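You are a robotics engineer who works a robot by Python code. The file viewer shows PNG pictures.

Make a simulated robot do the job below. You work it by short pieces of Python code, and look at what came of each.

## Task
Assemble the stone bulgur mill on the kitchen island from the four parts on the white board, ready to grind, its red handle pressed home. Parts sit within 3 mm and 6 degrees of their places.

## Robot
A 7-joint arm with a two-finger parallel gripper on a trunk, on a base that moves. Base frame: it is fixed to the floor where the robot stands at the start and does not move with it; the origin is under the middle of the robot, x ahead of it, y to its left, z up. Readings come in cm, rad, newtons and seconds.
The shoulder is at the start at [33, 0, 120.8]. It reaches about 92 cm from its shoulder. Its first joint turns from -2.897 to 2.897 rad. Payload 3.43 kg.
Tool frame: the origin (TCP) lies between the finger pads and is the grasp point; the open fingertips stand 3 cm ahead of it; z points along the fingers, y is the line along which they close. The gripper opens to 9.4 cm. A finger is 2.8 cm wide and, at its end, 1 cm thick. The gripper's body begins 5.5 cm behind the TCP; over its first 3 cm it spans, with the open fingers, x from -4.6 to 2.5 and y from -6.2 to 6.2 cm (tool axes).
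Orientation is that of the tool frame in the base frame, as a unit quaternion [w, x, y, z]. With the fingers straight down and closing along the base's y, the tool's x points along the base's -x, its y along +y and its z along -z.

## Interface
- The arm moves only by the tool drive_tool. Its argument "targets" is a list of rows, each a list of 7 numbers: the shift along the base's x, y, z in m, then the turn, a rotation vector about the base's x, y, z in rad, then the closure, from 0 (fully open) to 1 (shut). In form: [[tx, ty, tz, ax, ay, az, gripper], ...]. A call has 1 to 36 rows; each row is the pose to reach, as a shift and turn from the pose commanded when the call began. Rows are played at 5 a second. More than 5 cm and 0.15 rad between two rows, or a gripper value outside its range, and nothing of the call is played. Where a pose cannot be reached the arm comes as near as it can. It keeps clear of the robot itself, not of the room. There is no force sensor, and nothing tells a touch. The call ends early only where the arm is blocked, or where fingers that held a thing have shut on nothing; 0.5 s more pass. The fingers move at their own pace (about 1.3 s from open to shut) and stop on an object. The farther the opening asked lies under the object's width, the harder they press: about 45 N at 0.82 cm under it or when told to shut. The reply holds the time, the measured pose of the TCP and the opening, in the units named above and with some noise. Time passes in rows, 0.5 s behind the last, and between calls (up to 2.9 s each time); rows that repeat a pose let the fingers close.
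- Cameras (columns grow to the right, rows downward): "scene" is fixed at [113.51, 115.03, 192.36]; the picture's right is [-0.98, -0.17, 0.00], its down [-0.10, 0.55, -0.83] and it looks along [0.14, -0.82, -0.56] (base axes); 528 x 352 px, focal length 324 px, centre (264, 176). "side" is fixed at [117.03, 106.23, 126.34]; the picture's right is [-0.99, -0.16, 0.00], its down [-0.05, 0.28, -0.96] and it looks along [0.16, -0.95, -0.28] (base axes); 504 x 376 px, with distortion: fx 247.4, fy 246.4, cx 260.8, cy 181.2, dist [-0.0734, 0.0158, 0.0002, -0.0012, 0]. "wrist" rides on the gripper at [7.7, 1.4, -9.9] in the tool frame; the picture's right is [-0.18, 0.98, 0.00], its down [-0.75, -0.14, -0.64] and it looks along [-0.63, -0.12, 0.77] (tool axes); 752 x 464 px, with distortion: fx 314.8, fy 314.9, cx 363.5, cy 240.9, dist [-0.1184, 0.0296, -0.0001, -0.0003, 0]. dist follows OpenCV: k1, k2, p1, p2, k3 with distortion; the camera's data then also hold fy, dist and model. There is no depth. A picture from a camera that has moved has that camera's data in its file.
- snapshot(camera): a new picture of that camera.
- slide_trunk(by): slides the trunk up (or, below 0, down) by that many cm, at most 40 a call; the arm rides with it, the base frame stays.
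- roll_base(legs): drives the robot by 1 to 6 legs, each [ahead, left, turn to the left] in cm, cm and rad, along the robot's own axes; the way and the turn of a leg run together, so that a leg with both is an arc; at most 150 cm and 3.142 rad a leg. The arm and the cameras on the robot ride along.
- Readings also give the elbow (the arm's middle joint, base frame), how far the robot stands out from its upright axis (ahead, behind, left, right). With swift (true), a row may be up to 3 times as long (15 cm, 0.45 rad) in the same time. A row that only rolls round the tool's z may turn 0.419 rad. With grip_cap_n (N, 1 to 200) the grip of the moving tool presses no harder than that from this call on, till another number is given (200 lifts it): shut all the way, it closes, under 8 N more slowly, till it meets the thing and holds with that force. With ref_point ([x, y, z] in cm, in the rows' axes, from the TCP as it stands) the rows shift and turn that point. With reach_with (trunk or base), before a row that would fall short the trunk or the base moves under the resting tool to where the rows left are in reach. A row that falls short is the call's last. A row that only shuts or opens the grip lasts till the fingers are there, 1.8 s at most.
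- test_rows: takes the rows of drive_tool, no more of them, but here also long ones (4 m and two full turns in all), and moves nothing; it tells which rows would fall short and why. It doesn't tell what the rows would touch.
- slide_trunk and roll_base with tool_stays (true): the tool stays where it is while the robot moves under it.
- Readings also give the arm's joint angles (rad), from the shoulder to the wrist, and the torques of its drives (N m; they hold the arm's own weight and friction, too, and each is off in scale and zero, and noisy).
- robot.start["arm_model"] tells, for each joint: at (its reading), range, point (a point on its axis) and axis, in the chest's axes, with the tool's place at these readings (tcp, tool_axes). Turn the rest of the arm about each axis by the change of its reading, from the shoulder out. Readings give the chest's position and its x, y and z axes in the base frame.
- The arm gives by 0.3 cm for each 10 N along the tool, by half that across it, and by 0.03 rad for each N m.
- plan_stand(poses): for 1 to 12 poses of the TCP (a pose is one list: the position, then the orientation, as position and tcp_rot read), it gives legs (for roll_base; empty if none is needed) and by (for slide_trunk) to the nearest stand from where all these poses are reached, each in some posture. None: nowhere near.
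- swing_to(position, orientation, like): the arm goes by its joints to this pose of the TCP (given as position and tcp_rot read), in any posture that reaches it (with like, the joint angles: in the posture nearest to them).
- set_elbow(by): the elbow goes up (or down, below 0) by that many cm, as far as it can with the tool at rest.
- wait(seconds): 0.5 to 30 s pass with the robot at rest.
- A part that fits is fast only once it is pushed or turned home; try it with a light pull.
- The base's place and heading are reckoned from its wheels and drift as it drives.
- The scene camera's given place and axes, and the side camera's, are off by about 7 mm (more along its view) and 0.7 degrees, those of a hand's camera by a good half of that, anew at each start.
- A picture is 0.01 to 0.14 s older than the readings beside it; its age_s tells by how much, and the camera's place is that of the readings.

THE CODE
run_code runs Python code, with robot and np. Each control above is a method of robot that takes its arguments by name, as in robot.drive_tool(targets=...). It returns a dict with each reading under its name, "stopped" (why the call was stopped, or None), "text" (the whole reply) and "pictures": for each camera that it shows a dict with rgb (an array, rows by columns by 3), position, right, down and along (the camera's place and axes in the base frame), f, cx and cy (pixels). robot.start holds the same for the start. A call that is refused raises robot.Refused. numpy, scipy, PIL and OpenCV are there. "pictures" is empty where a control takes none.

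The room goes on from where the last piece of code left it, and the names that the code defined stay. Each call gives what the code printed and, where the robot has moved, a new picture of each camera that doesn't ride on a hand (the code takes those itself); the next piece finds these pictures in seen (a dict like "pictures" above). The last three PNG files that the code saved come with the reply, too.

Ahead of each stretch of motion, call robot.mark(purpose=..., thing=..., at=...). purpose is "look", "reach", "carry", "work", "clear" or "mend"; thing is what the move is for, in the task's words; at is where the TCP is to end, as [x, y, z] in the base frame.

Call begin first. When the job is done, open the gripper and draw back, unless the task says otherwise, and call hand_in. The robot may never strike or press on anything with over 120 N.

Request:
begin()

```text
The code runs in /workdir/runs/start0.
clock: 0.0
position: [35.22, -41.66, 117.47]
tcp_rot: [0.001, 0.0, 1.0, 0.0]
finger_gap: 9.42
joint angles: [2.491, 1.916, -1.403, 1.785, -1.197, 1.653, 2.482]
joint torques: [-0.09, 17.64, 7.56, -3.05, 1.03, -0.03, -0.06]
elbow: [7.62, -24.11, 133.7]
trunk travel left (down, up): [-40.3, 20.7]
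robot x, y, heading: [-0.13, -0.25, -0.002]
stands out: [52.3, 45.0, 32.7, 51.6]
chest position: [33.08, -0.11, 120.75]
chest axes: [[1.0, 0.0, 0.0], [0.0, 1.0, 0.0001], [0.0, -0.0001, 1.0]]
at 0 s; pictures: scene, side
```

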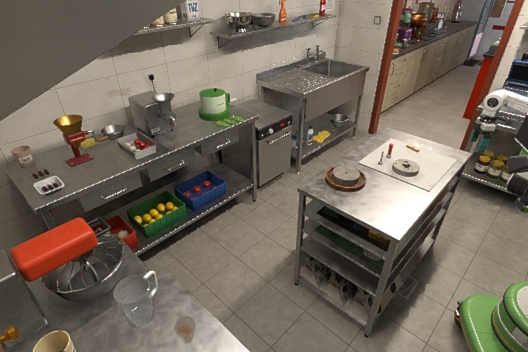

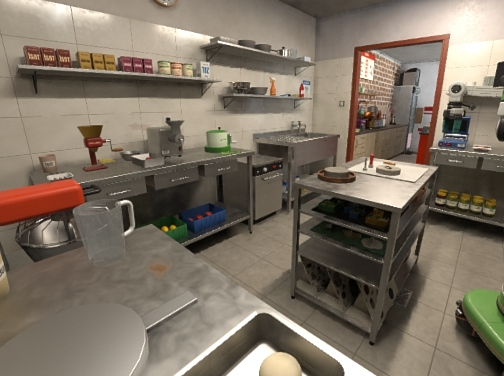

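```python
from PIL import Image
import cv2
print(robot.start.keys())
print(robot.start['text'])
print(robot.start['arm_model'])
for k,v in robot.start['pictures'].items():
    print(k,{a:b for a,b in v.items() if a!='rgb'})
def crop(p,box,s,name):
    im=Image.fromarray(p['rgb']).crop(box); im=im.resize((im.width*s,im.height*s),Image.BICUBIC); im.save(name)
P0=robot.start['pictures']
crop(P0['scene'],(290,110,490,230),6,'a.png')
crop(P0['side'],(290,140,450,210),7,'b.png')
w=robot.snapshot(camera='wrist')
print(w.keys())
w0=w['pictures']['wrist']
print({a:b for a,b in w0.items() if a!='rgb'})
Image.fromarray(w0['rgb']).save('c.png')
```

```text
dict_keys(['stopped', 'text', 'clock', 'position', 'tcp_rot', 'finger_gap', 'joint angles', 'joint torques', 'elbow', 'trunk travel left (down, up)', 'robot x, y, heading', 'stands out', 'chest position', 'chest axes', 'pictures', 'arm_model'])
clock: 0.0
position: [35.22, -41.66, 117.47]
tcp_rot: [0.001, 0.0, 1.0, 0.0]
finger_gap: 9.42
joint angles: [2.491, 1.916, -1.403, 1.785, -1.197, 1.653, 2.482]
joint torques: [-0.09, 17.64, 7.56, -3.05, 1.03, -0.03, -0.06]
elbow: [7.62, -24.11, 133.7]
trunk travel left (down, up): [-40.3, 20.7]
robot x, y, heading: [-0.13, -0.25, -0.002]
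stands out: [52.3, 45.0, 32.7, 51.6]
chest position: [33.08, -0.11, 120.75]
chest axes: [[1.0, 0.0, 0.0], [0.0, 1.0, 0.0001], [0.0, -0.0001, 1.0]]
{'at': [2.49041, 1.91602, -1.4029, 1.78512, -1.19695, 1.65265, 2.48099], 'range': [[-2.86234, 2.86234], [-1.15192, 2.16421], [-2.56563, 2.56563], [0.03491, 2.56563], [-2.86234, 2.86234], [-2.00713, 2.00713], [-3.00197, 3.00197]], 'point': [[-0.01, 0.01, 10.02], [0.0, 0.01, 0.02], [-8.34, -6.34, 3.79], [-25.36, -23.96, 13.17], [-19.31, -33.09, 15.39], [2.26, -41.67, 17.22], [2.26, -41.67, 10.22]], 'axis': [[0.0, -0.0001, -1.0], [-0.6061, 0.7954, -0.0001], [-0.7485, -0.5703, 0.3383], [0.164, 0.3352, 0.9278], [0.787, -0.6115, 0.0818], [0.6136, 0.7897, -0.0001], [0.0, -0.0001, -1.0]], 'slides': [False, False, False, False, False, False, False], 'tcp': [2.26, -41.67, -3.28], 'tool_axes': [[-1.0, 0.0, 0.0], [0.0, 1.0, -0.0001], [0.0, -0.0001, -1.0]]}
scene {'position': array([113.51, 115.03, 192.36]), 'right': array([-0.985 , -0.1723,  0.    ]), 'down': array([-0.0966,  0.5524, -0.828 ]), 'along': array([ 0.1426, -0.8156, -0.5608]), 'f': 323.7, 'cx': 264.0, 'cy': 176.0, 'age_s': 0.052}
wrist {'position': array([ 27.58, -40.21, 127.59]), 'right': array([ 1.851e-01,  9.827e-01, -5.000e-04]), 'down': array([ 0.7535, -0.1416,  0.642 ]), 'along': array([ 0.6309, -0.1192, -0.7667]), 'f': 314.8, 'cx': 363.5, 'cy': 240.9, 'fy': 314.9, 'dist': array([-1.184e-01,  2.960e-02, -1.000e-04, -3.000e-04,  0.000e+00]), 'model': 'radial', 'age_s': 0.027}
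side {'position': array([117.03, 106.23, 126.34]), 'right': array([-0.9868, -0.1617,  0.    ]), 'down': array([-0.0458,  0.2793, -0.9591]), 'along': array([ 0.1551, -0.9465, -0.283 ]), 'f': 247.4, 'cx': 260.8, 'cy': 181.2, 'fy': 246.4, 'dist': array([-0.0734,  0.0158,  0.0002, -0.0012,  0.    ]), 'model': 'radial', 'age_s': 0.047}
dict_keys(['stopped', 'text', 'taken', 'pictures'])
{'position': array([ 27.58, -40.21, 127.59]), 'right': array([ 1.851e-01,  9.827e-01, -5.000e-04]), 'down': array([ 0.7535, -0.1416,  0.642 ]), 'along': array([ 0.6309, -0.1192, -0.7667]), 'f': 314.8, 'cx': 363.5, 'cy': 240.9, 'fy': 314.9, 'dist': array([-1.184e-01,  2.960e-02, -1.000e-04, -3.000e-04,  0.000e+00]), 'model': 'radial', 'age_s': 0.027}
at 0 s; pictures: a.png, b.png, c.png
```

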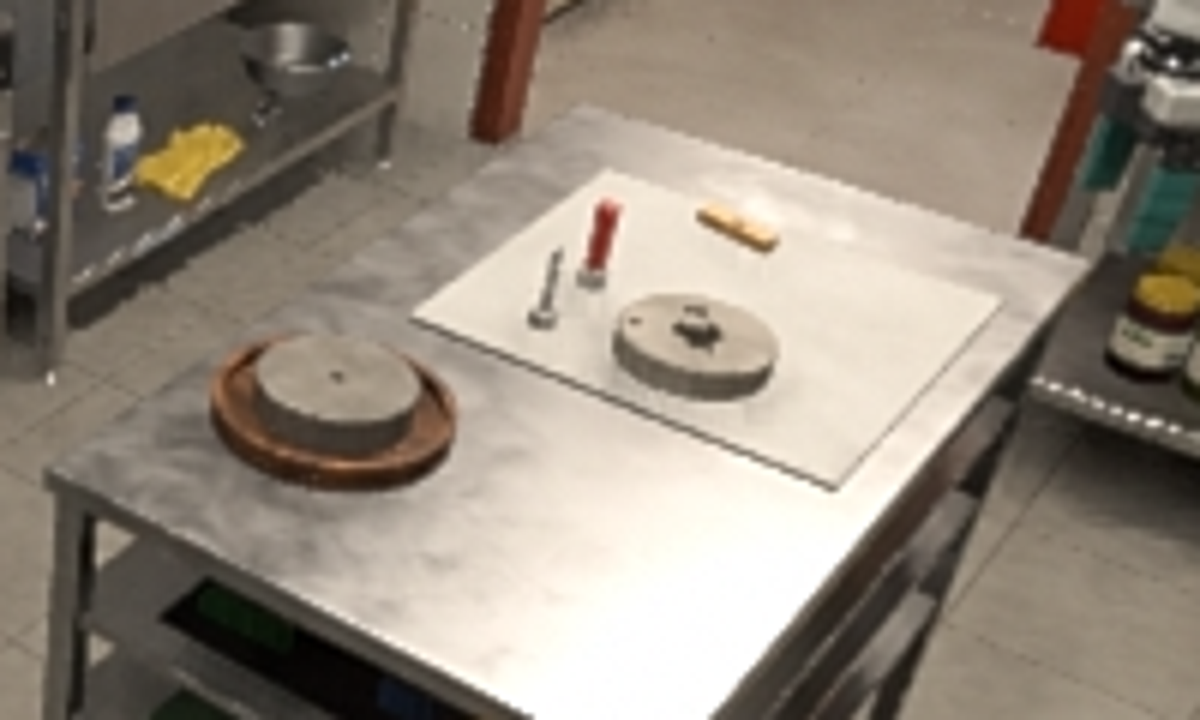

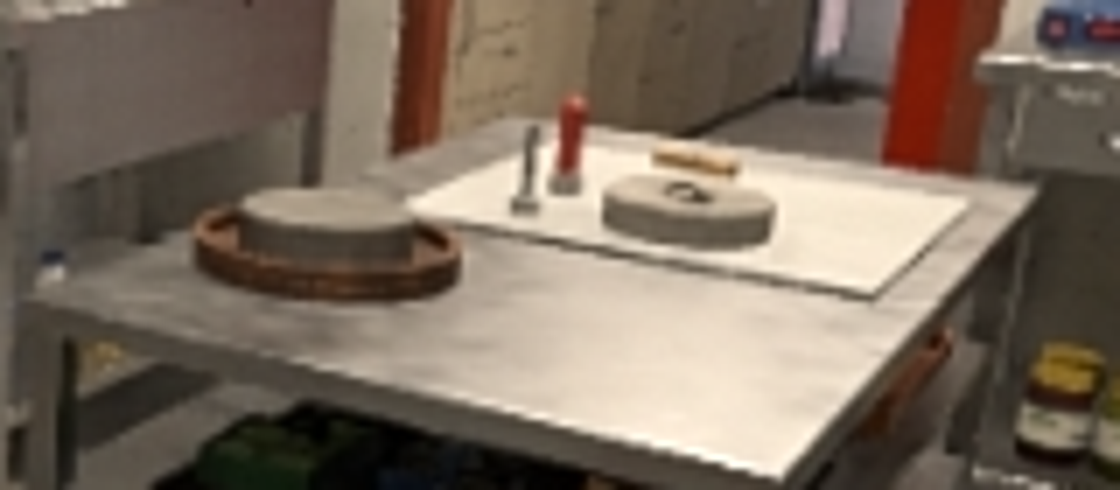

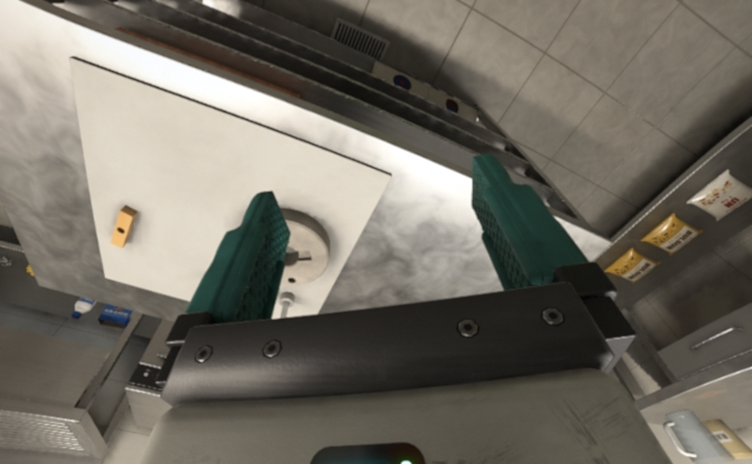

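```python
from scipy.spatial.transform import Rotation as Rot
from scipy.optimize import least_squares
def K_(p): return np.array([[p['f'],0,p['cx']],[0,p.get('fy',p['f']),p['cy']],[0,0,1.]])
def D_(p): return np.array(p.get('dist',np.zeros(5)),float)
def R_(p):
    M=np.array([p['right'],p['down'],p['along']],float)
    u,s,vt=np.linalg.svd(M); return u@vt
def ray(p,uv):
    x=cv2.undistortPointsIter(np.array([[uv]],float),K_(p),D_(p),None,None,(3,100,1e-9))[0,0]
    d=R_(p).T@np.array([x[0],x[1],1]); return np.array(p['position'],float),d/np.linalg.norm(d)
def onz(p,uv,z):
    o,d=ray(p,uv); return o+d*(z-o[2])/d[2]
def proj(p,X):
    X=np.atleast_2d(np.array(X,float)); Y=(X-p['position'])@R_(p).T
    return cv2.projectPoints(Y,np.zeros(3),np.zeros(3),K_(p),D_(p))[0][:,0]
def tri(obs):
    A=np.zeros((3,3));b=np.zeros(3)
    for p,uv in obs:
        o,d=ray(p,uv);M=np.eye(3)-np.outer(d,d);A+=M;b+=M@o
    X=np.linalg.solve(A,b)
    return X,[np.round(proj(p,X)[0]-uv,1) for p,uv in obs]
np.set_printoptions(precision=3,suppress=True,linewidth=150)
sc=lambda x,y:(290+(x+.5)/6-.5,110+(y+.5)/6-.5)
sd=lambda x,y:(290+(x+.5)/7-.5,140+(y+.5)/7-.5)
S,Sd=P0['scene'],P0['side']
pts={'board near-left':[(S,sc(837,487)),(Sd,sd(873,293)),(w0,(391,175))],
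'board near-right':[(S,sc(1002,296)),(Sd,sd(970,198)),(w0,(70,58))],
'board far-right':[(S,sc(607,169)),(w0,(105,277))],
'board far-left':[(S,sc(412,316)),(Sd,sd(400,207))],
'bar':[(S,sc(738,222)),(Sd,sd(695,155)),(w0,(121,229))],
'isl near-right':[(S,sc(1092,262)),(Sd,sd(1040,186))],
'isl far-left':[(S,sc(48,470)),(Sd,sd(25,296))],
'isl near-left':[(S,(397,240)),(Sd,sd(785,478)),(w0,(611,243))],
'hole':[(S,sc(337,376)),(Sd,sd(325,207))],
'pin base':[(S,sc(543,316)),(Sd,sd(524,202)),(w0,(287,298))],
'pin top':[(S,sc(559,250)),(Sd,sd(533,126))],
'handle top':[(S,sc(609,203)),(Sd,sd(574,97))],
'handle base':[(S,sc(592,278)),(Sd,sd(566,185))],
'stone':[(S,sc(697,330)),(Sd,sd(688,193)),(w0,(291,258))],
}
for k,v in pts.items(): print(k,*tri(v))
crop(w0,(60,150,400,330),4,'a.png')
crop(P0['scene'],(400,60,528,352),4,'b.png')
```

```text
board near-left [ 49.795 -40.384  86.615] [array([-1.3, -0.4]), array([1.3, 0.2]), array([-0.2,  0.2])]
board near-right [ 25.711 -76.149  87.652] [array([-1.3,  0.4]), array([ 1.1, -0.2]), array([-2.3,  0.6])]
board far-right [  60.856 -100.214   87.041] [array([0. , 0.3]), array([-0.8,  0.9])]
board far-left [ 85.528 -63.027  87.125] [array([-0.1, -0. ]), array([0.1, 0. ])]
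bar [ 49.952 -86.256  88.681] [array([-0.9,  0.3]), array([1. , 0.2]), array([-1.6,  2.4])]
isl near-right [ 12.199 -89.134  86.243] [array([-1.1, -0.4]), array([1. , 0.2])]
isl far-left [120.44  -31.89   85.537] [array([-0.5, -0.1]), array([0.5, 0. ])]
isl near-left [71.858 -0.418 85.019] [array([-0.1, -0.5]), array([0.1, 0.4]), array([ 0.5, -0. ])]
hole [ 94.846 -43.894  91.245] [array([-1.1, -0.2]), array([1. , 0.1])]
pin base [ 72.857 -64.476  87.521] [array([-0.9,  0.1]), array([1.1, 0.4]), array([-0.8,  2.1])]
pin top [ 72.764 -65.271  95.101] [array([-1. , -0.3]), array([0.9, 0.1])]
handle top [ 67.117 -73.184  96.766] [array([-1. , -0.3]), array([0.9, 0.1])]
handle base [ 66.824 -73.487  87.641] [array([-0.8, -0.2]), array([0.8, 0.1])]
stone [ 59.672 -58.471  90.696] [array([-1.1,  0.5]), array([ 1.2, -0. ]), array([-1.4,  1.9])]
at 0 s; pictures: a.png, b.png
```

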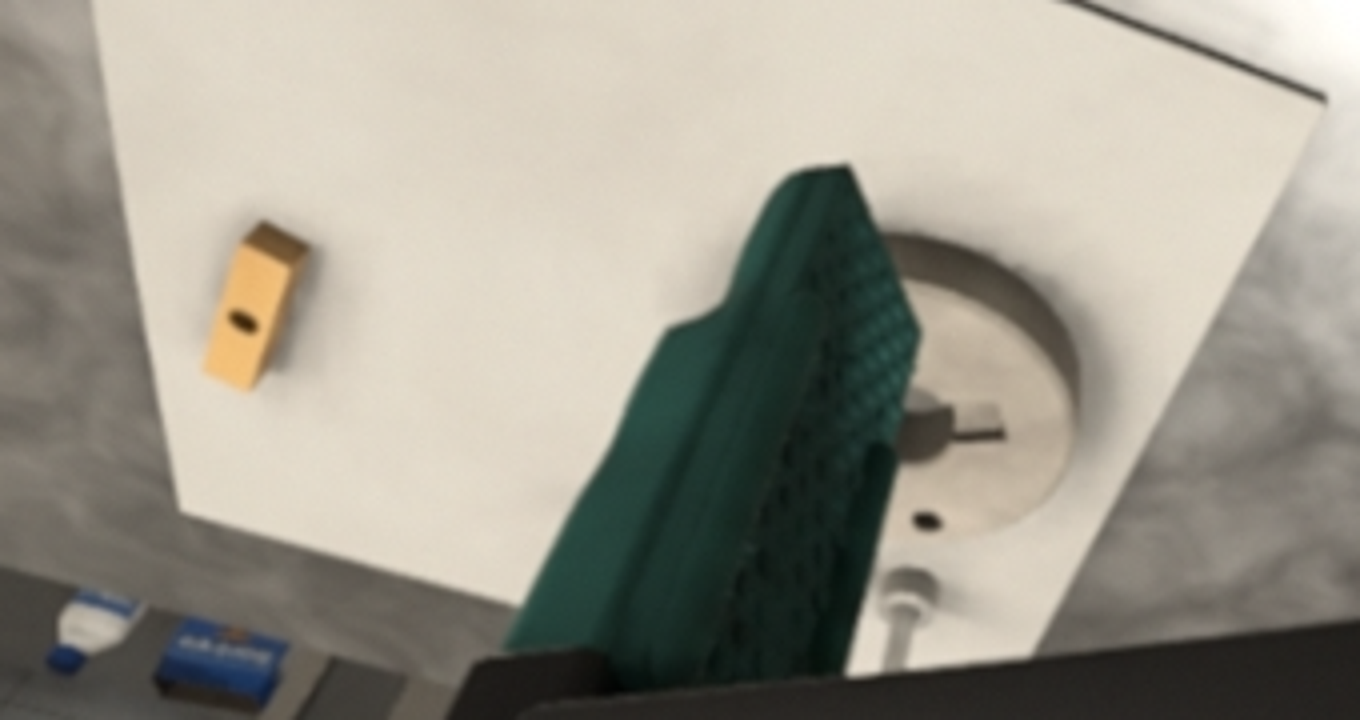

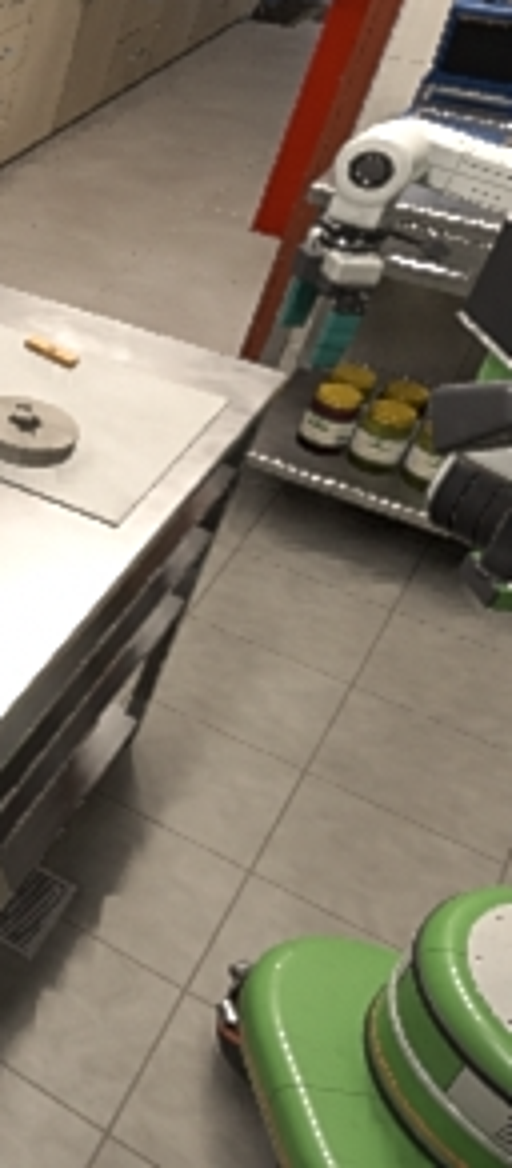

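```python
crop(P0['side'],(400,60,504,376),4,'a.png')
for uv in [(455,315),(460,335),(461,303),(472,295),(480,350)]:
    print(uv,[onz(S,uv,z) for z in (5,15,25)])
def quat(R): 
    q=R.as_quat(); return [q[3],q[0],q[1],q[2]]
def rotq(q): return Rot.from_quat([q[1],q[2],q[3],q[0]])
RD=rotq([0,0,1,0])
def down(yaw): return Rot.from_euler('z',yaw)*RD
for yaw in (0,-0.59):
    poses=[list(p)+quat(down(yaw)) for p in [(50,-86,90),(67,-73,95),(73,-64.5,94),(59.7,-58.5,90),(95,-44,94),(100,-47,110),(50,-86,105)]]
    print(robot.plan_stand(poses=poses)['text'])
```

```text
(455, 315) [array([ 15.346, -24.018,   5.   ]), array([ 20.585, -16.597,  15.   ]), array([25.825, -9.175, 25.   ])]
(460, 335) [array([ 16.434, -10.572,   5.   ]), array([21.615, -3.868, 15.   ]), array([26.796,  2.836, 25.   ])]
(461, 303) [array([  8.839, -33.845,   5.   ]), array([ 14.425, -25.899,  15.   ]), array([ 20.012, -17.953,  25.   ])]
(472, 295) [array([ -0.369, -41.591,   5.   ]), array([  5.709, -33.231,  15.   ]), array([ 11.787, -24.872,  25.   ])]
(480, 350) [array([ 7.966, -2.995,  5.   ]), array([13.599,  3.304, 15.   ]), array([19.232,  9.604, 25.   ])]
legs: [[15.0, -30.0, 0.0]]
by: 0.0
legs: [[15.0, -30.0, 0.0]]
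by: 0.0
at 0 s; pictures: scene, side, a.png
```

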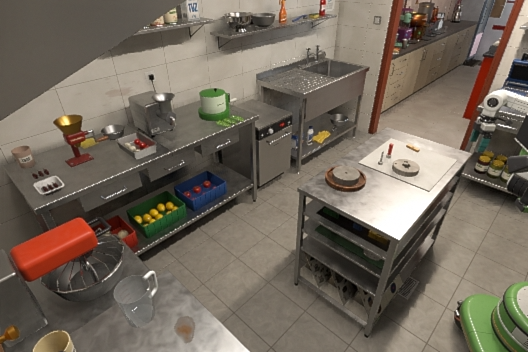

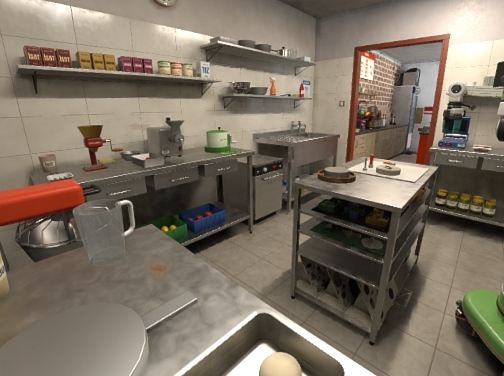

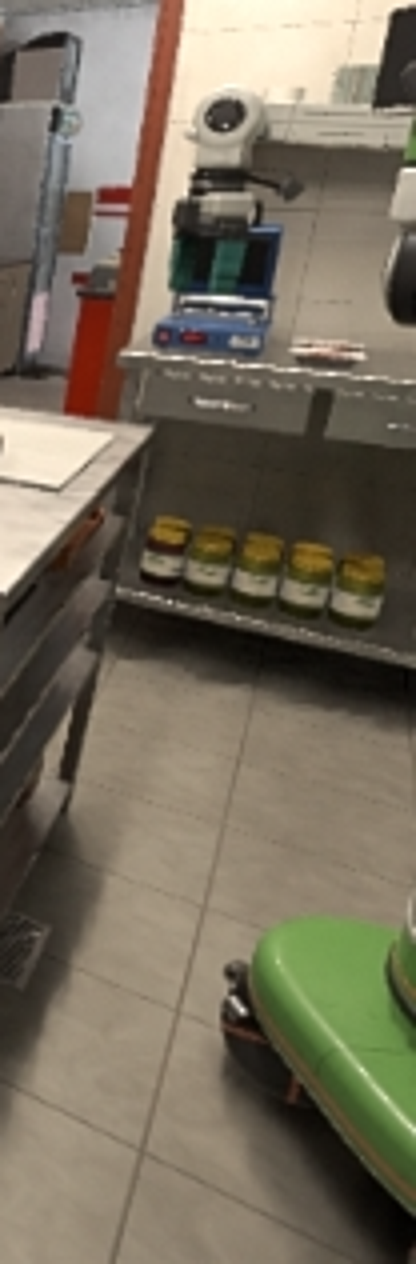

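```python
crop(P0['scene'],(468,80,528,230),8,'a.png')
crop(P0['side'],(434,50,504,170),8,'b.png')
print(tri([(S,(507,183)),(Sd,(496.5,130))]))
for y in (0,10,20):
    for p,uv in [(S,(527,212)),(S,(515,203)),(S,(507,183)),(S,(508,160)),(Sd,(503,141)),(Sd,(496.5,130)),(Sd,(494,80))]:
        o,d=ray(p,uv); print(y,uv,o+d*(y-o[1])/d[1])
```

```text
(array([ 38.741,  -2.298, 119.806]), [array([-1.3, -0.6]), array([1.4, 0.2])])
0 (527, 212) [ 27.514   0.    108.37 ]
0 (515, 203) [ 33.361   0.    112.136]
0 (507, 183) [ 39.665  -0.    121.012]
0 (508, 160) [ 43.137   0.    130.887]
0 (503, 141) [ 37.511   0.    115.822]
0 (496.5, 130) [ 40.958   0.    120.009]
0 (494, 80) [ 45.982  -0.    138.416]
10 (527, 212) [ 34.99   10.    115.671]
10 (515, 203) [ 40.329  10.    119.11 ]
10 (507, 183) [ 46.085  10.    127.215]
10 (508, 160) [ 49.255  10.    136.231]
10 (503, 141) [ 44.997  10.    116.812]
10 (496.5, 130) [ 48.119  10.    120.605]
10 (494, 80) [ 52.67   10.    137.279]
20 (527, 212) [ 42.466  20.    122.973]
20 (515, 203) [ 47.297  20.    126.084]
20 (507, 183) [ 52.504  20.    133.417]
20 (508, 160) [ 55.373  20.    141.575]
20 (503, 141) [ 52.482  20.    117.802]
20 (496.5, 130) [ 55.28   20.    121.201]
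20 (494, 80) [ 59.358  20.    136.143]
at 0 s; pictures: a.png, b.png
```

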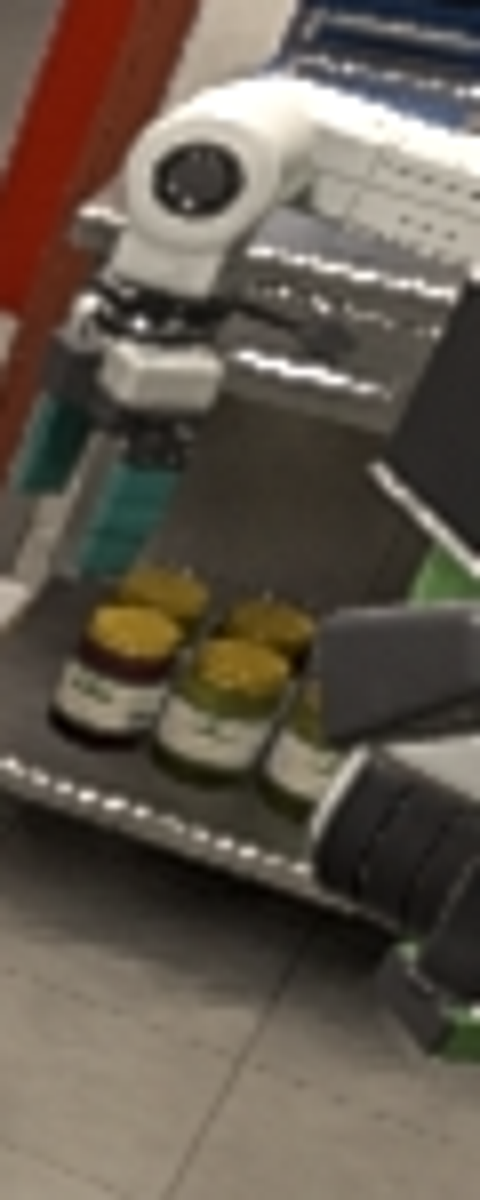

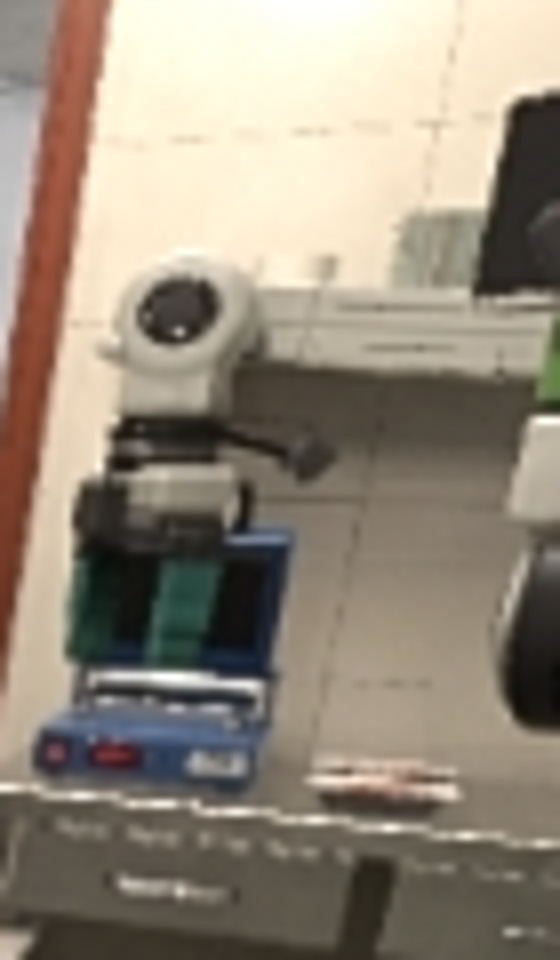

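```python
wc=lambda x,y:(60+(x+.5)/4-.5,150+(y+.5)/4-.5)
B=np.array([onz(w0,wc(*p),88.8) for p in [(243,243),(292,265),(250,390),(205,372)]]);print(B,B.mean(0))
d=(B[3]+B[2]-B[0]-B[1])/2;print('bar len',np.linalg.norm(d),np.degrees(np.arctan2(d[1],d[0])),'w',np.linalg.norm(B[0]-B[1]))
for n,p in dict(hole=(927,521),slotend1=(1000,402),slotend2=(1005,438),slot1=(952,405),slot2=(952,441),eye1=(905,390),eye2=(905,462),rim1=(910,280),rim2=(1075,430),rim3=(950,541),rim4=(1020,330)).items(): print(n,onz(w0,wc(*p),90.6))
def tobase(X,stand):
    x,y,h=stand; return Rot.from_euler('z',-h).apply(np.array(X,float)-[x,y,0])
n_=np.array([.83,-.558]);t_=np.array([.558,.83])
p0=np.array(robot.start['position'])
for u,v in [(18,-3),(20,3),(16,5)]:
    st=(*(u*n_+v*t_),-0.592)
    rows=[]
    for X,yaw in [((73,-64.5,110),-.59),((73,-64.5,94),-.59),((95,-44,110),-.59),((95,-44,96),-.59),((59.7,-58.5,105),-.59),((59.7,-58.5,91),-.59),((59.7,-58.5,91),.8),((59.7,-58.5,91),-1.5),((95,-44,108),-.59),((50,-86,100),-.2),((50,-86,90),-.2),((100,-47,100),-.59),((100,-47,100),.9)]:
        rows.append(list((tobase(X,st)-p0)/100)+[0,0,yaw-st[2],0])
    print(st,robot.test_rows(targets=rows[:8])['text'])
    print(st,robot.test_rows(targets=rows[8:])['text'])
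```

```text
[[ 46.175 -82.972  88.8  ]
 [ 47.553 -81.564  88.8  ]
 [ 53.09  -88.069  88.8  ]
 [ 51.77  -89.513  88.8  ]] [ 49.647 -85.529  88.8  ]
bar len 8.575230879526067 -49.52889327211886 w 1.9701650683260479
hole [ 64.336 -59.813  90.6  ]
slotend1 [ 58.312 -54.662  90.6  ]
slotend2 [ 60.222 -55.035  90.6  ]
slot1 [ 58.115 -56.59   90.6  ]
slot2 [ 59.99  -57.216  90.6  ]
eye1 [ 57.019 -58.174  90.6  ]
eye2 [ 60.777 -59.53   90.6  ]
rim1 [ 51.974 -56.176  90.6  ]
rim2 [ 60.312 -52.129  90.6  ]
rim3 [ 65.736 -59.238  90.6  ]
rim4 [ 54.972 -52.858  90.6  ]
(np.float64(13.266), np.float64(-12.534), -0.592) would fall short: row 1, 2, 3, 4, 5, 6, 7, 8 (row 1: the arm would meet the robot's body; short by 34.5 cm and 0.0 rad; another posture of the arm reaches the last pose; with reach_with the robot looks for a place from which the rows are in reach)
(np.float64(13.266), np.float64(-12.534), -0.592) would fall short: row 1, 2, 4, 5 (row 1: the arm would meet the robot's body; short by 60.7 cm and 0.0 rad; another posture of the arm reaches the last pose; with reach_with the robot looks for a place from which the rows are in reach)
(np.float64(18.273999999999997), np.float64(-8.67), -0.592) would fall short: row 1, 2, 3, 4, 5, 6, 7, 8 (row 1: the arm would meet the robot's body; short by 28.7 cm and 0.0 rad; another posture of the arm reaches the last pose; with reach_with the robot looks for a place from which the rows are in reach)
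(np.float64(18.273999999999997), np.float64(-8.67), -0.592) would fall short: row 1, 2, 4, 5 (row 1: the arm would meet the robot's body; short by 54.9 cm and 0.0 rad; another posture of the arm reaches the last pose; with reach_with the robot looks for a place from which the rows are in reach)
(np.float64(16.07), np.float64(-4.778000000000001), -0.592) would fall short: row 1, 2, 3, 4, 5, 6, 7, 8 (row 1: the arm would meet the robot's body; short by 29.9 cm and 0.0 rad; another posture of the arm reaches the last pose; with reach_with the robot looks for a place from which the rows are in reach)
(np.float64(16.07), np.float64(-4.778000000000001), -0.592) would fall short: row 1, 2, 4, 5 (row 1: the arm would meet the robot's body; short by 56.2 cm and 0.0 rad; another posture of the arm reaches the last pose; with reach_with the robot looks for a place from which the rows are in reach)
at 0 s; pictures: scene, side
```

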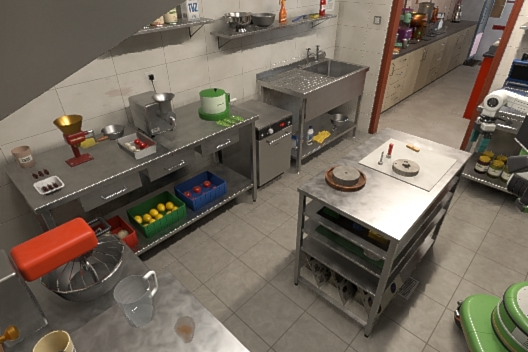

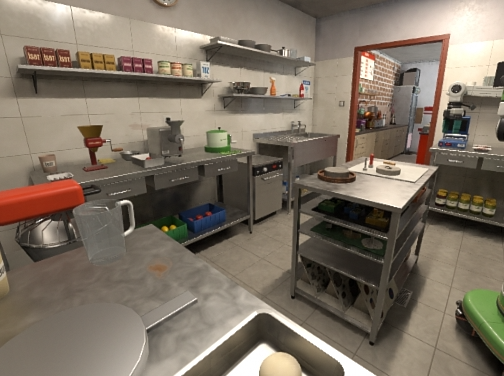

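```python
AM=robot.start['arm_model']
def fk(q,full=False):
    R=Rot.identity();t=np.zeros(3);pts=[]
    for i in range(7):
        a=np.array(AM['axis'][i]);a/=np.linalg.norm(a);p=np.array(AM['point'][i])
        pts.append(R.apply(p)+t)
        r=Rot.from_rotvec(a*(q[i]-AM['at'][i]))
        t=t+R.apply(p-r.apply(p));R=R*r
    X=R.apply(AM['tcp'])+t;RR=R*Rot.from_matrix(np.array(AM['tool_axes']).T)
    return (X,RR,np.array(pts)) if full else (X,RR)
print(fk([0]*7,True)[2],fk([0]*7)[0])
for u,v in [(18,-3),(20,3),(16,5),(20,12)]:
    st=(*(u*n_+v*t_),-0.592)
    pre=[[.25,0,-.07,0,0,0,0]]
    rows=[]
    for X,yaw in [((73,-64.5,110),-.59),((73,-64.5,94),-.59),((95,-44,110),-.59),((95,-44,96),-.59),((59.7,-58.5,105),-.59),((59.7,-58.5,91),-.59),((59.7,-58.5,91),.8),((59.7,-58.5,91),-1.5),((95,-44,108),-.59),((50,-86,100),-.8),((50,-86,90),-.8),((100,-47,100),-.59),((100,-47,100),.9)]:
        rows.append(list((tobase(X,st)-p0)/100)+[0,0,yaw-st[2],0])
    print(u,v,robot.test_rows(targets=pre+rows[:8]))
    print(u,v,robot.test_rows(targets=pre+rows[:1]+rows[8:])['text'])
```

```text
[[ -0.01    0.01   10.02 ]
 [ -0.019   0.014   0.02 ]
 [ -0.019   0.01  -11.12 ]
 [  3.731   0.001 -37.082]
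 [ -0.025   0.008 -47.608]
 [ -0.03   -6.454 -69.979]
 [ -0.031  -6.456 -76.979]] [ -0.034  -6.457 -90.479]
18 -3 {'stopped': None, 'text': "would fall short: row 2, 3, 4, 5, 6, 7, 8, 9 (row 2: the arm would meet the robot's body; short by 27.5 cm and 0.0 rad; another posture of the arm reaches the last pose; with reach_with the robot looks for a place from which the rows are in reach)", 'would fall short': "row 2, 3, 4, 5, 6, 7, 8, 9 (row 2: the arm would meet the robot's body; short by 27.5 cm and 0.0 rad; another posture of the arm reaches the last pose; with reach_with the robot looks for a place from which the rows are in reach)", 'pictures': {}}
18 -3 would fall short: row 2, 3, 4, 5, 6, 7 (row 2: the arm would meet the robot's body; short by 27.5 cm and 0.0 rad; another posture of the arm reaches the last pose; with reach_with the robot looks for a place from which the rows are in reach)
20 3 {'stopped': None, 'text': "would fall short: row 2, 3, 4, 5, 6, 7, 8, 9 (row 2: the arm would meet the robot's body; short by 21.3 cm and 0.0 rad; another posture of the arm reaches the last pose; with reach_with the robot looks for a place from which the rows are in reach)", 'would fall short': "row 2, 3, 4, 5, 6, 7, 8, 9 (row 2: the arm would meet the robot's body; short by 21.3 cm and 0.0 rad; another posture of the arm reaches the last pose; with reach_with the robot looks for a place from which the rows are in reach)", 'pictures': {}}
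20 3 would fall short: row 2, 3, 4, 6, 7 (row 2: the arm would meet the robot's body; short by 21.3 cm and 0.0 rad; another posture of the arm reaches the last pose; with reach_with the robot looks for a place from which the rows are in reach)
16 5 {'stopped': None, 'text': "would fall short: row 2, 3, 4, 5, 6, 7, 8, 9 (row 2: the arm would meet the robot's body; short by 20.8 cm and 0.0 rad; another posture of the arm reaches the last pose; with reach_with the robot looks for a place from which the rows are in reach)", 'would fall short': "row 2, 3, 4, 5, 6, 7, 8, 9 (row 2: the arm would meet the robot's body; short by 20.8 cm and 0.0 rad; another posture of the arm reaches the last pose; with reach_with the robot looks for a place from which the rows are in reach)", 'pictures': {}}
16 5 would fall short: row 2, 3, 4, 6, 7 (row 2: the arm would meet the robot's body; short by 20.8 cm and 0.0 rad; another posture of the arm reaches the last pose; with reach_with the robot looks for a place from which the rows are in reach)
20 12 {'stopped': None, 'text': "would fall short: row 2, 3, 4, 5, 6, 7, 8, 9 (row 2: the arm would meet the robot's body; short by 12.3 cm and 0.0 rad; another posture of the arm reaches the last pose; with reach_with the robot looks for a place from which the rows are in reach)", 'would fall short': "row 2, 3, 4, 5, 6, 7, 8, 9 (row 2: the arm would meet the robot's body; short by 12.3 cm and 0.0 rad; another posture of the arm reaches the last pose; with reach_with the robot looks for a place from which the rows are in reach)", 'pictures': {}}
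20 12 would fall short: row 2, 3, 4, 6, 7 (row 2: the arm would meet the robot's body; short by 12.3 cm and 0.0 rad; another posture of the arm reaches the last pose; with reach_with the robot looks for a place from which the rows are in reach)
at 0 s; pictures: scene, side
```

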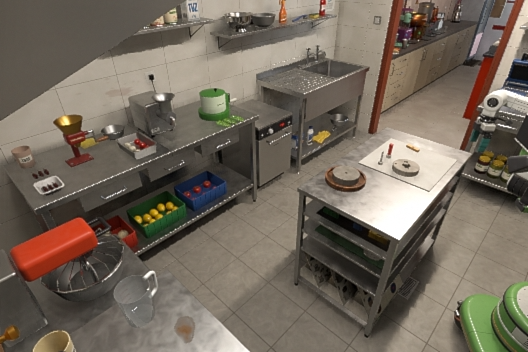

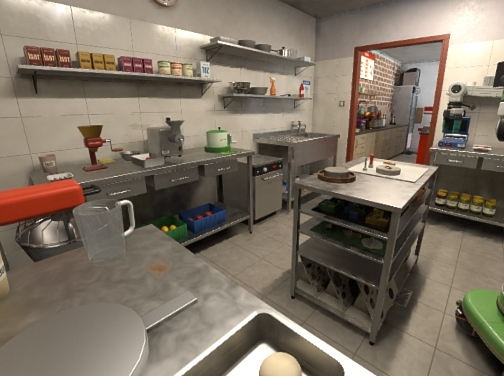

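```python
for uv in [(462,193),(520,212)]:
    X=onz(S,uv,0);print(X,X[:2]@n_,X[:2]@t_)
for uv in [(366,335),(297,283),(436,240)]:
    X=onz(S,uv,0);print('leg',X,X[:2]@n_,X[:2]@t_)
seq=[((62,-62,108),-.7),((73,-64.5,94),-.7),((73,-64.5,108),-.7),((95,-44,108),-.4),((95,-44,94),-.4),((95,-44,108),-.4),((59.7,-58.5,105),-.59),((59.7,-58.5,91),-.59),((50,-86,100),-.86),((50,-86,90),-.86),((100,-47,108),-.4),((100,-47,100),-.4)]
for u,v,h,dz in [(20,-18,0,0),(20,-18,0,10),(20,-18,0,18),(20,-10,0,0),(20,-10,0,10),(20,-10,0,18),(20,-5,-.3,10),(20,-5,-.3,18),(20,3,-.592,18)]:
    st=(*(u*n_+v*t_),h)
    rows=[[0,0,-dz/100,0,0,0,0]]
    for X,yaw in seq:
        rows.append(list((tobase(X,st)-p0-[0,0,dz])/100)+[0,0,yaw-st[2],0])
    print(u,v,h,dz,np.array(st),robot.test_rows(targets=rows)['text'])
```

```text
[ -34.511 -168.916    0.   ] 65.6111385698342 -159.45720208984932
[ -77.168 -147.321    0.   ] 18.155785156117812 -165.33614061828212
leg [70.718 -3.976  0.   ] 60.9151115156175 36.16034908885246
leg [115.878 -34.936   0.   ] 115.67315553185249 35.66357342900232
leg [  7.335 -96.829   0.   ] 60.11815364185631 -76.27490097319115
20 -18 0 0 [  6.556 -26.1     0.   ] would fall short: row 2, 3, 4, 5, 6, 7, 8, 9, 10, 12, 13 (row 2: the arm would meet the robot's body; short by 11.8 cm and 0.367 rad; another posture of the arm reaches the last pose; with reach_with the robot looks for a place from which the rows are in reach)
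20 -18 0 10 [  6.556 -26.1     0.   ] would fall short: row 2, 3, 4, 5, 6, 7, 8, 9, 10, 12, 13 (row 2: the arm would meet the robot's body; short by 12.5 cm and 0.367 rad; another posture of the arm reaches the last pose; with reach_with the robot looks for a place from which the rows are in reach)
20 -18 0 18 [  6.556 -26.1     0.   ] would fall short: row 2, 3, 4, 5, 6, 7, 8, 9, 12, 13 (row 2: joint 6, 7 at its end (1 is at the shoulder); short by 12.1 cm and 0.367 rad; another posture of the arm reaches the last pose; with reach_with the robot looks for a place from which the rows are in reach)
20 -10 0 0 [ 11.02 -19.46   0.  ] would fall short: row 2, 3, 4, 5, 6, 7, 8, 9, 10, 12, 13 (row 2: the arm would meet the robot's body; short by 7.3 cm and 0.279 rad; another posture of the arm reaches the last pose; with reach_with the robot looks for a place from which the rows are in reach)
20 -10 0 10 [ 11.02 -19.46   0.  ] would fall short: row 2, 3, 4, 5, 6, 7, 8, 9, 10, 12, 13 (row 2: the arm would meet the robot's body; short by 7.7 cm and 0.297 rad; another posture of the arm reaches the last pose; with reach_with the robot looks for a place from which the rows are in reach)
20 -10 0 18 [ 11.02 -19.46   0.  ] would fall short: row 2, 3, 4, 5, 6, 7, 8, 9, 10, 11, 12, 13 (row 2: the arm would meet the robot's body; short by 6.8 cm and 0.262 rad; another posture of the arm reaches the last pose; with reach_with the robot looks for a place from which the rows are in reach)
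20 -5 -0.3 10 [ 13.81 -15.31  -0.3 ] would fall short: row 2, 3, 4, 5, 6, 7, 8, 9, 10, 12, 13 (row 2: the arm would meet the robot's body; short by 15.0 cm and 0.192 rad; another posture of the arm reaches the last pose; with reach_with the robot looks for a place from which the rows are in reach)
20 -5 -0.3 18 [ 13.81 -15.31  -0.3 ] would fall short: row 2, 3, 4, 5, 6, 7, 8, 9, 12, 13 (row 2: joint 6, 7 at its end (1 is at the shoulder); short by 13.8 cm and 0.209 rad; another posture of the arm reaches the last pose; with reach_with the robot looks for a place from which the rows are in reach)
20 3 -0.592 18 [18.274 -8.67  -0.592] would fall short: row 2, 3, 4, 5, 6, 7, 8, 9, 12, 13 (row 2: joint 6, 7 at its end (1 is at the shoulder); short by 21.2 cm and 0.07 rad; another posture of the arm reaches the last pose; with reach_with the robot looks for a place from which the rows are in reach)
at 0 s; pictures: scene, side
```

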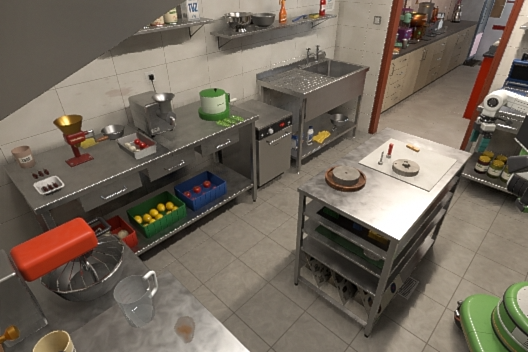

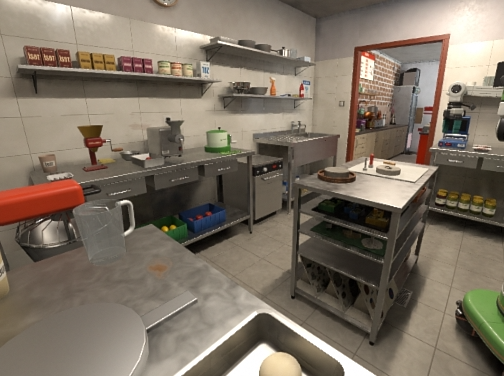

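```python
seq=[((55,-68,110),1.0),((73,-64.5,104),1.5),((73,-64.5,94),1.5),((95,-44,108),1.6),((95,-44,94),1.6),((95,-44,104),2.5),((59.7,-58.5,105),2.3),((59.7,-58.5,91),2.3),((50,-86,100),2.28),((50,-86,90),2.28),((100,-47,108),2.3),((100,-47,100),1.6)]
for u,v,h,dz in [(20,-18,0,0),(20,-18,0,10),(20,-10,0,0),(16,-18,0,0),(18,-12,-.3,0),(18,-12,-.3,10),(18,-3,-.592,0),(18,-3,-.592,10)]:
    st=(*(u*n_+v*t_),h)
    rows=[[0,0,-dz/100,0,0,0,0]]
    for X,yaw in seq:
        rows.append(list((tobase(X,st)-p0-[0,0,dz])/100)+[0,0,yaw-st[2],0])
    print(u,v,h,dz,np.array(st),robot.test_rows(targets=rows)['text'])
```

```text
20 -18 0 0 [  6.556 -26.1     0.   ] every row is in reach
20 -18 0 10 [  6.556 -26.1     0.   ] every row is in reach
20 -10 0 0 [ 11.02 -19.46   0.  ] every row is in reach
16 -18 0 0 [  3.236 -23.868   0.   ] every row is in reach
18 -12 -0.3 0 [  8.244 -20.004  -0.3  ] every row is in reach
18 -12 -0.3 10 [  8.244 -20.004  -0.3  ] every row is in reach
18 -3 -0.592 0 [ 13.266 -12.534  -0.592] every row is in reach
18 -3 -0.592 10 [ 13.266 -12.534  -0.592] every row is in reach
at 0 s; pictures: scene, side
```

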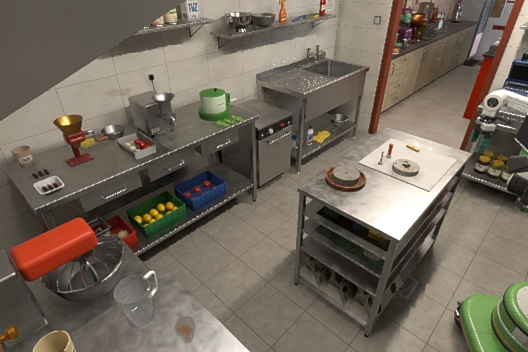

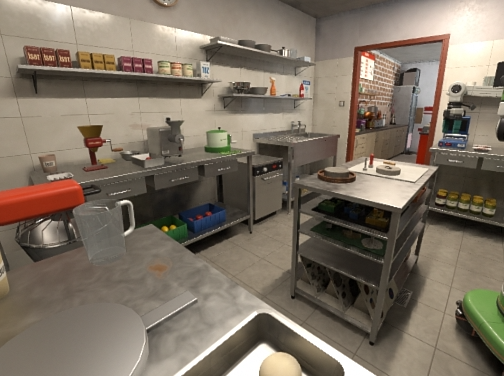

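```python
robot.mark(purpose='reach',thing='the mill parts on the white board',at=[43.7,-65.7,117.5])
r=robot.roll_base(legs=[[8.5,-24,0]]);print(r['text'])
W={}
def snap(name,n=4,save='w.png',s=2):
    ps=[robot.snapshot(camera='wrist')['pictures']['wrist'] for i in range(n)]
    p=dict(ps[-1])
    for k in ('position','right','down','along'): p[k]=np.mean([q[k] for q in ps],0)
    p['rgb']=np.clip(np.mean([q['rgb'].astype(float) for q in ps],0)+.5,0,255).astype(np.uint8)
    p['sd']=np.std([q['position'] for q in ps],0)
    W[name]=p
    if save: crop(p,(0,0,752,464),s,save)
    return p
p=snap('s1');print(p['position'],p['sd'])
```

```text
clock: 1.7
position: [43.91, -65.87, 117.25]
tcp_rot: [0.0, 0.001, 1.0, 0.001]
finger_gap: 9.42
joint angles: [2.489, 1.916, -1.403, 1.784, -1.197, 1.653, 2.48]
joint torques: [-0.66, 17.74, 8.51, -2.54, 1.12, 0.01, -0.01]
elbow: [16.07, -47.85, 133.98]
trunk travel left (down, up): [-40.3, 20.7]
robot x, y, heading: [8.44, -23.98, -0.002]
stands out: [52.3, 45.0, 32.8, 51.7]
chest position: [41.59, -24.16, 120.76]
chest axes: [[1.0, -0.0035, -0.0001], [0.0035, 1.0, 0.0006], [0.0001, -0.0006, 1.0]]
[ 36.13 -64.26 127.54] [0. 0. 0.]
at 2 s; pictures: scene, side, w.png
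```

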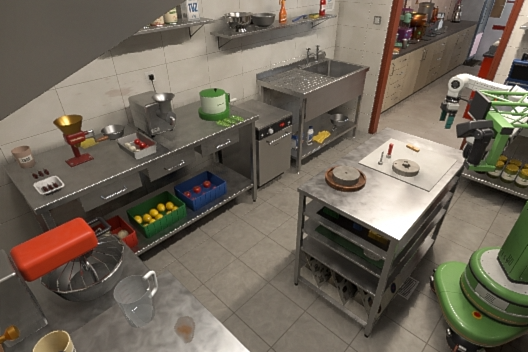

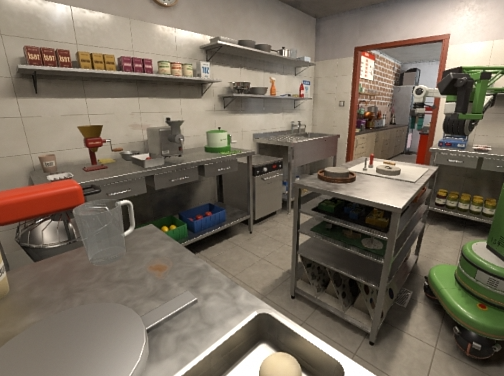

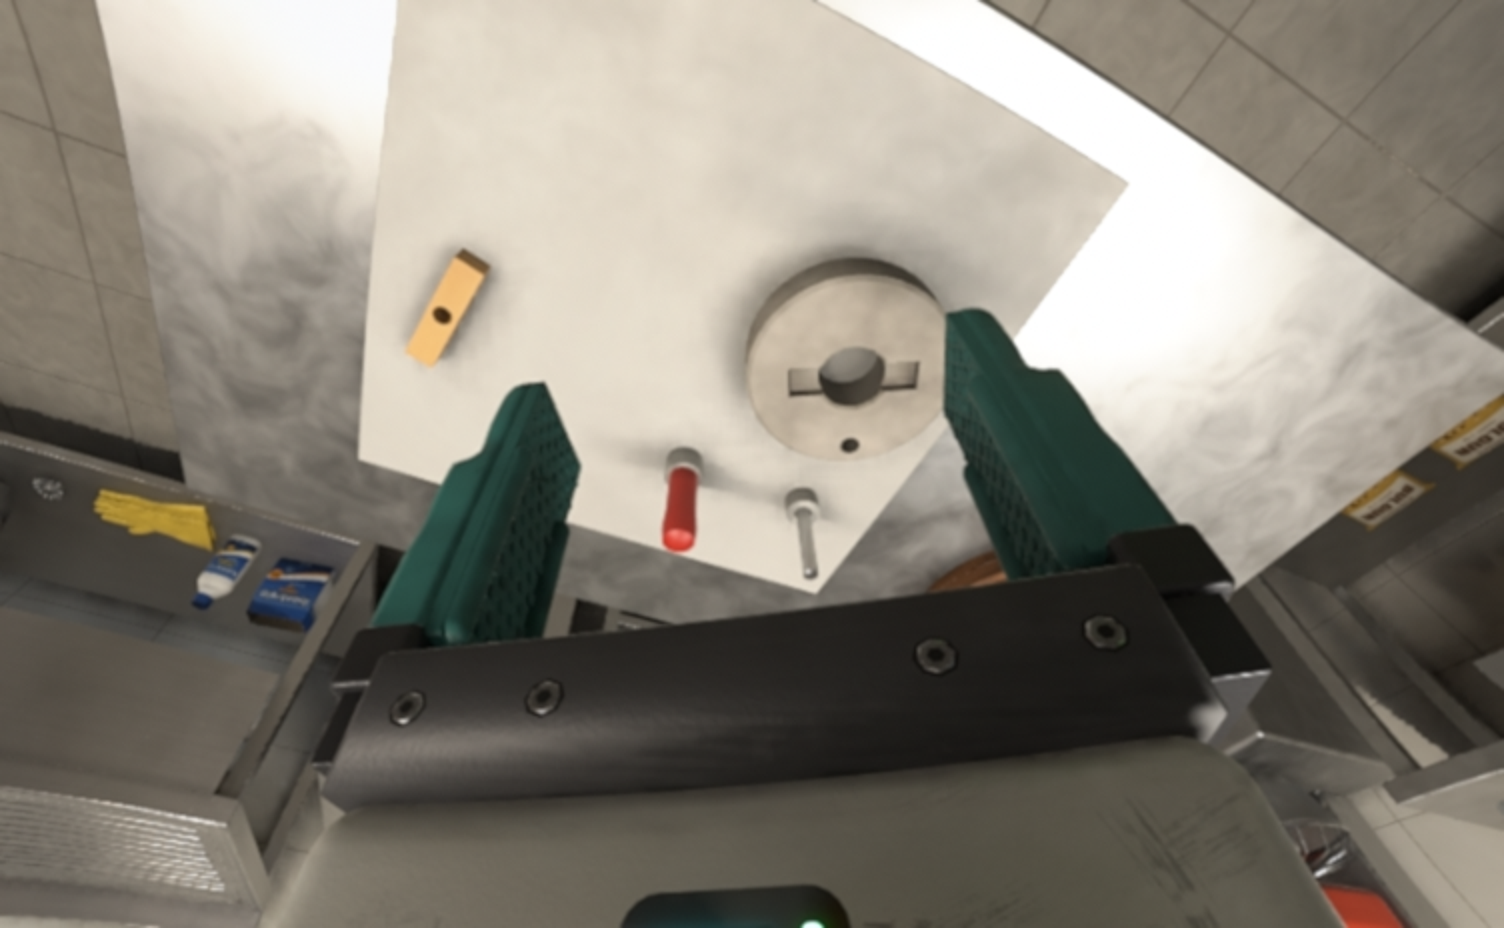

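```python
crop(W['s1'],(320,115,500,305),6,'a.png')
crop(W['s1'],(190,115,260,195),10,'b.png')
a=robot.snapshot(camera='wrist');b=robot.snapshot(camera='wrist')
print(a['text'],a['taken'],np.abs(a['pictures']['wrist']['rgb'].astype(float)-b['pictures']['wrist']['rgb']).mean())
def he(r,p):
    R=rotq(r['tcp_rot']);return R.inv().apply(np.array(p['position'])-r['position']),R.inv().apply(R_(p))
print(he(r,W['s1']));print(he(robot.start,w0))
```

```text
taken  0.9485022698092443
(array([  7.783,   1.615, -10.287]), array([[-0.185,  0.983,  0.001],
       [-0.755, -0.141, -0.641],
       [-0.63 , -0.12 ,  0.768]]))
(array([  7.62 ,   1.45 , -10.135]), array([[-0.185,  0.983,  0.001],
       [-0.755, -0.142, -0.641],
       [-0.629, -0.119,  0.768]]))
at 2 s; pictures: a.png, b.png
```

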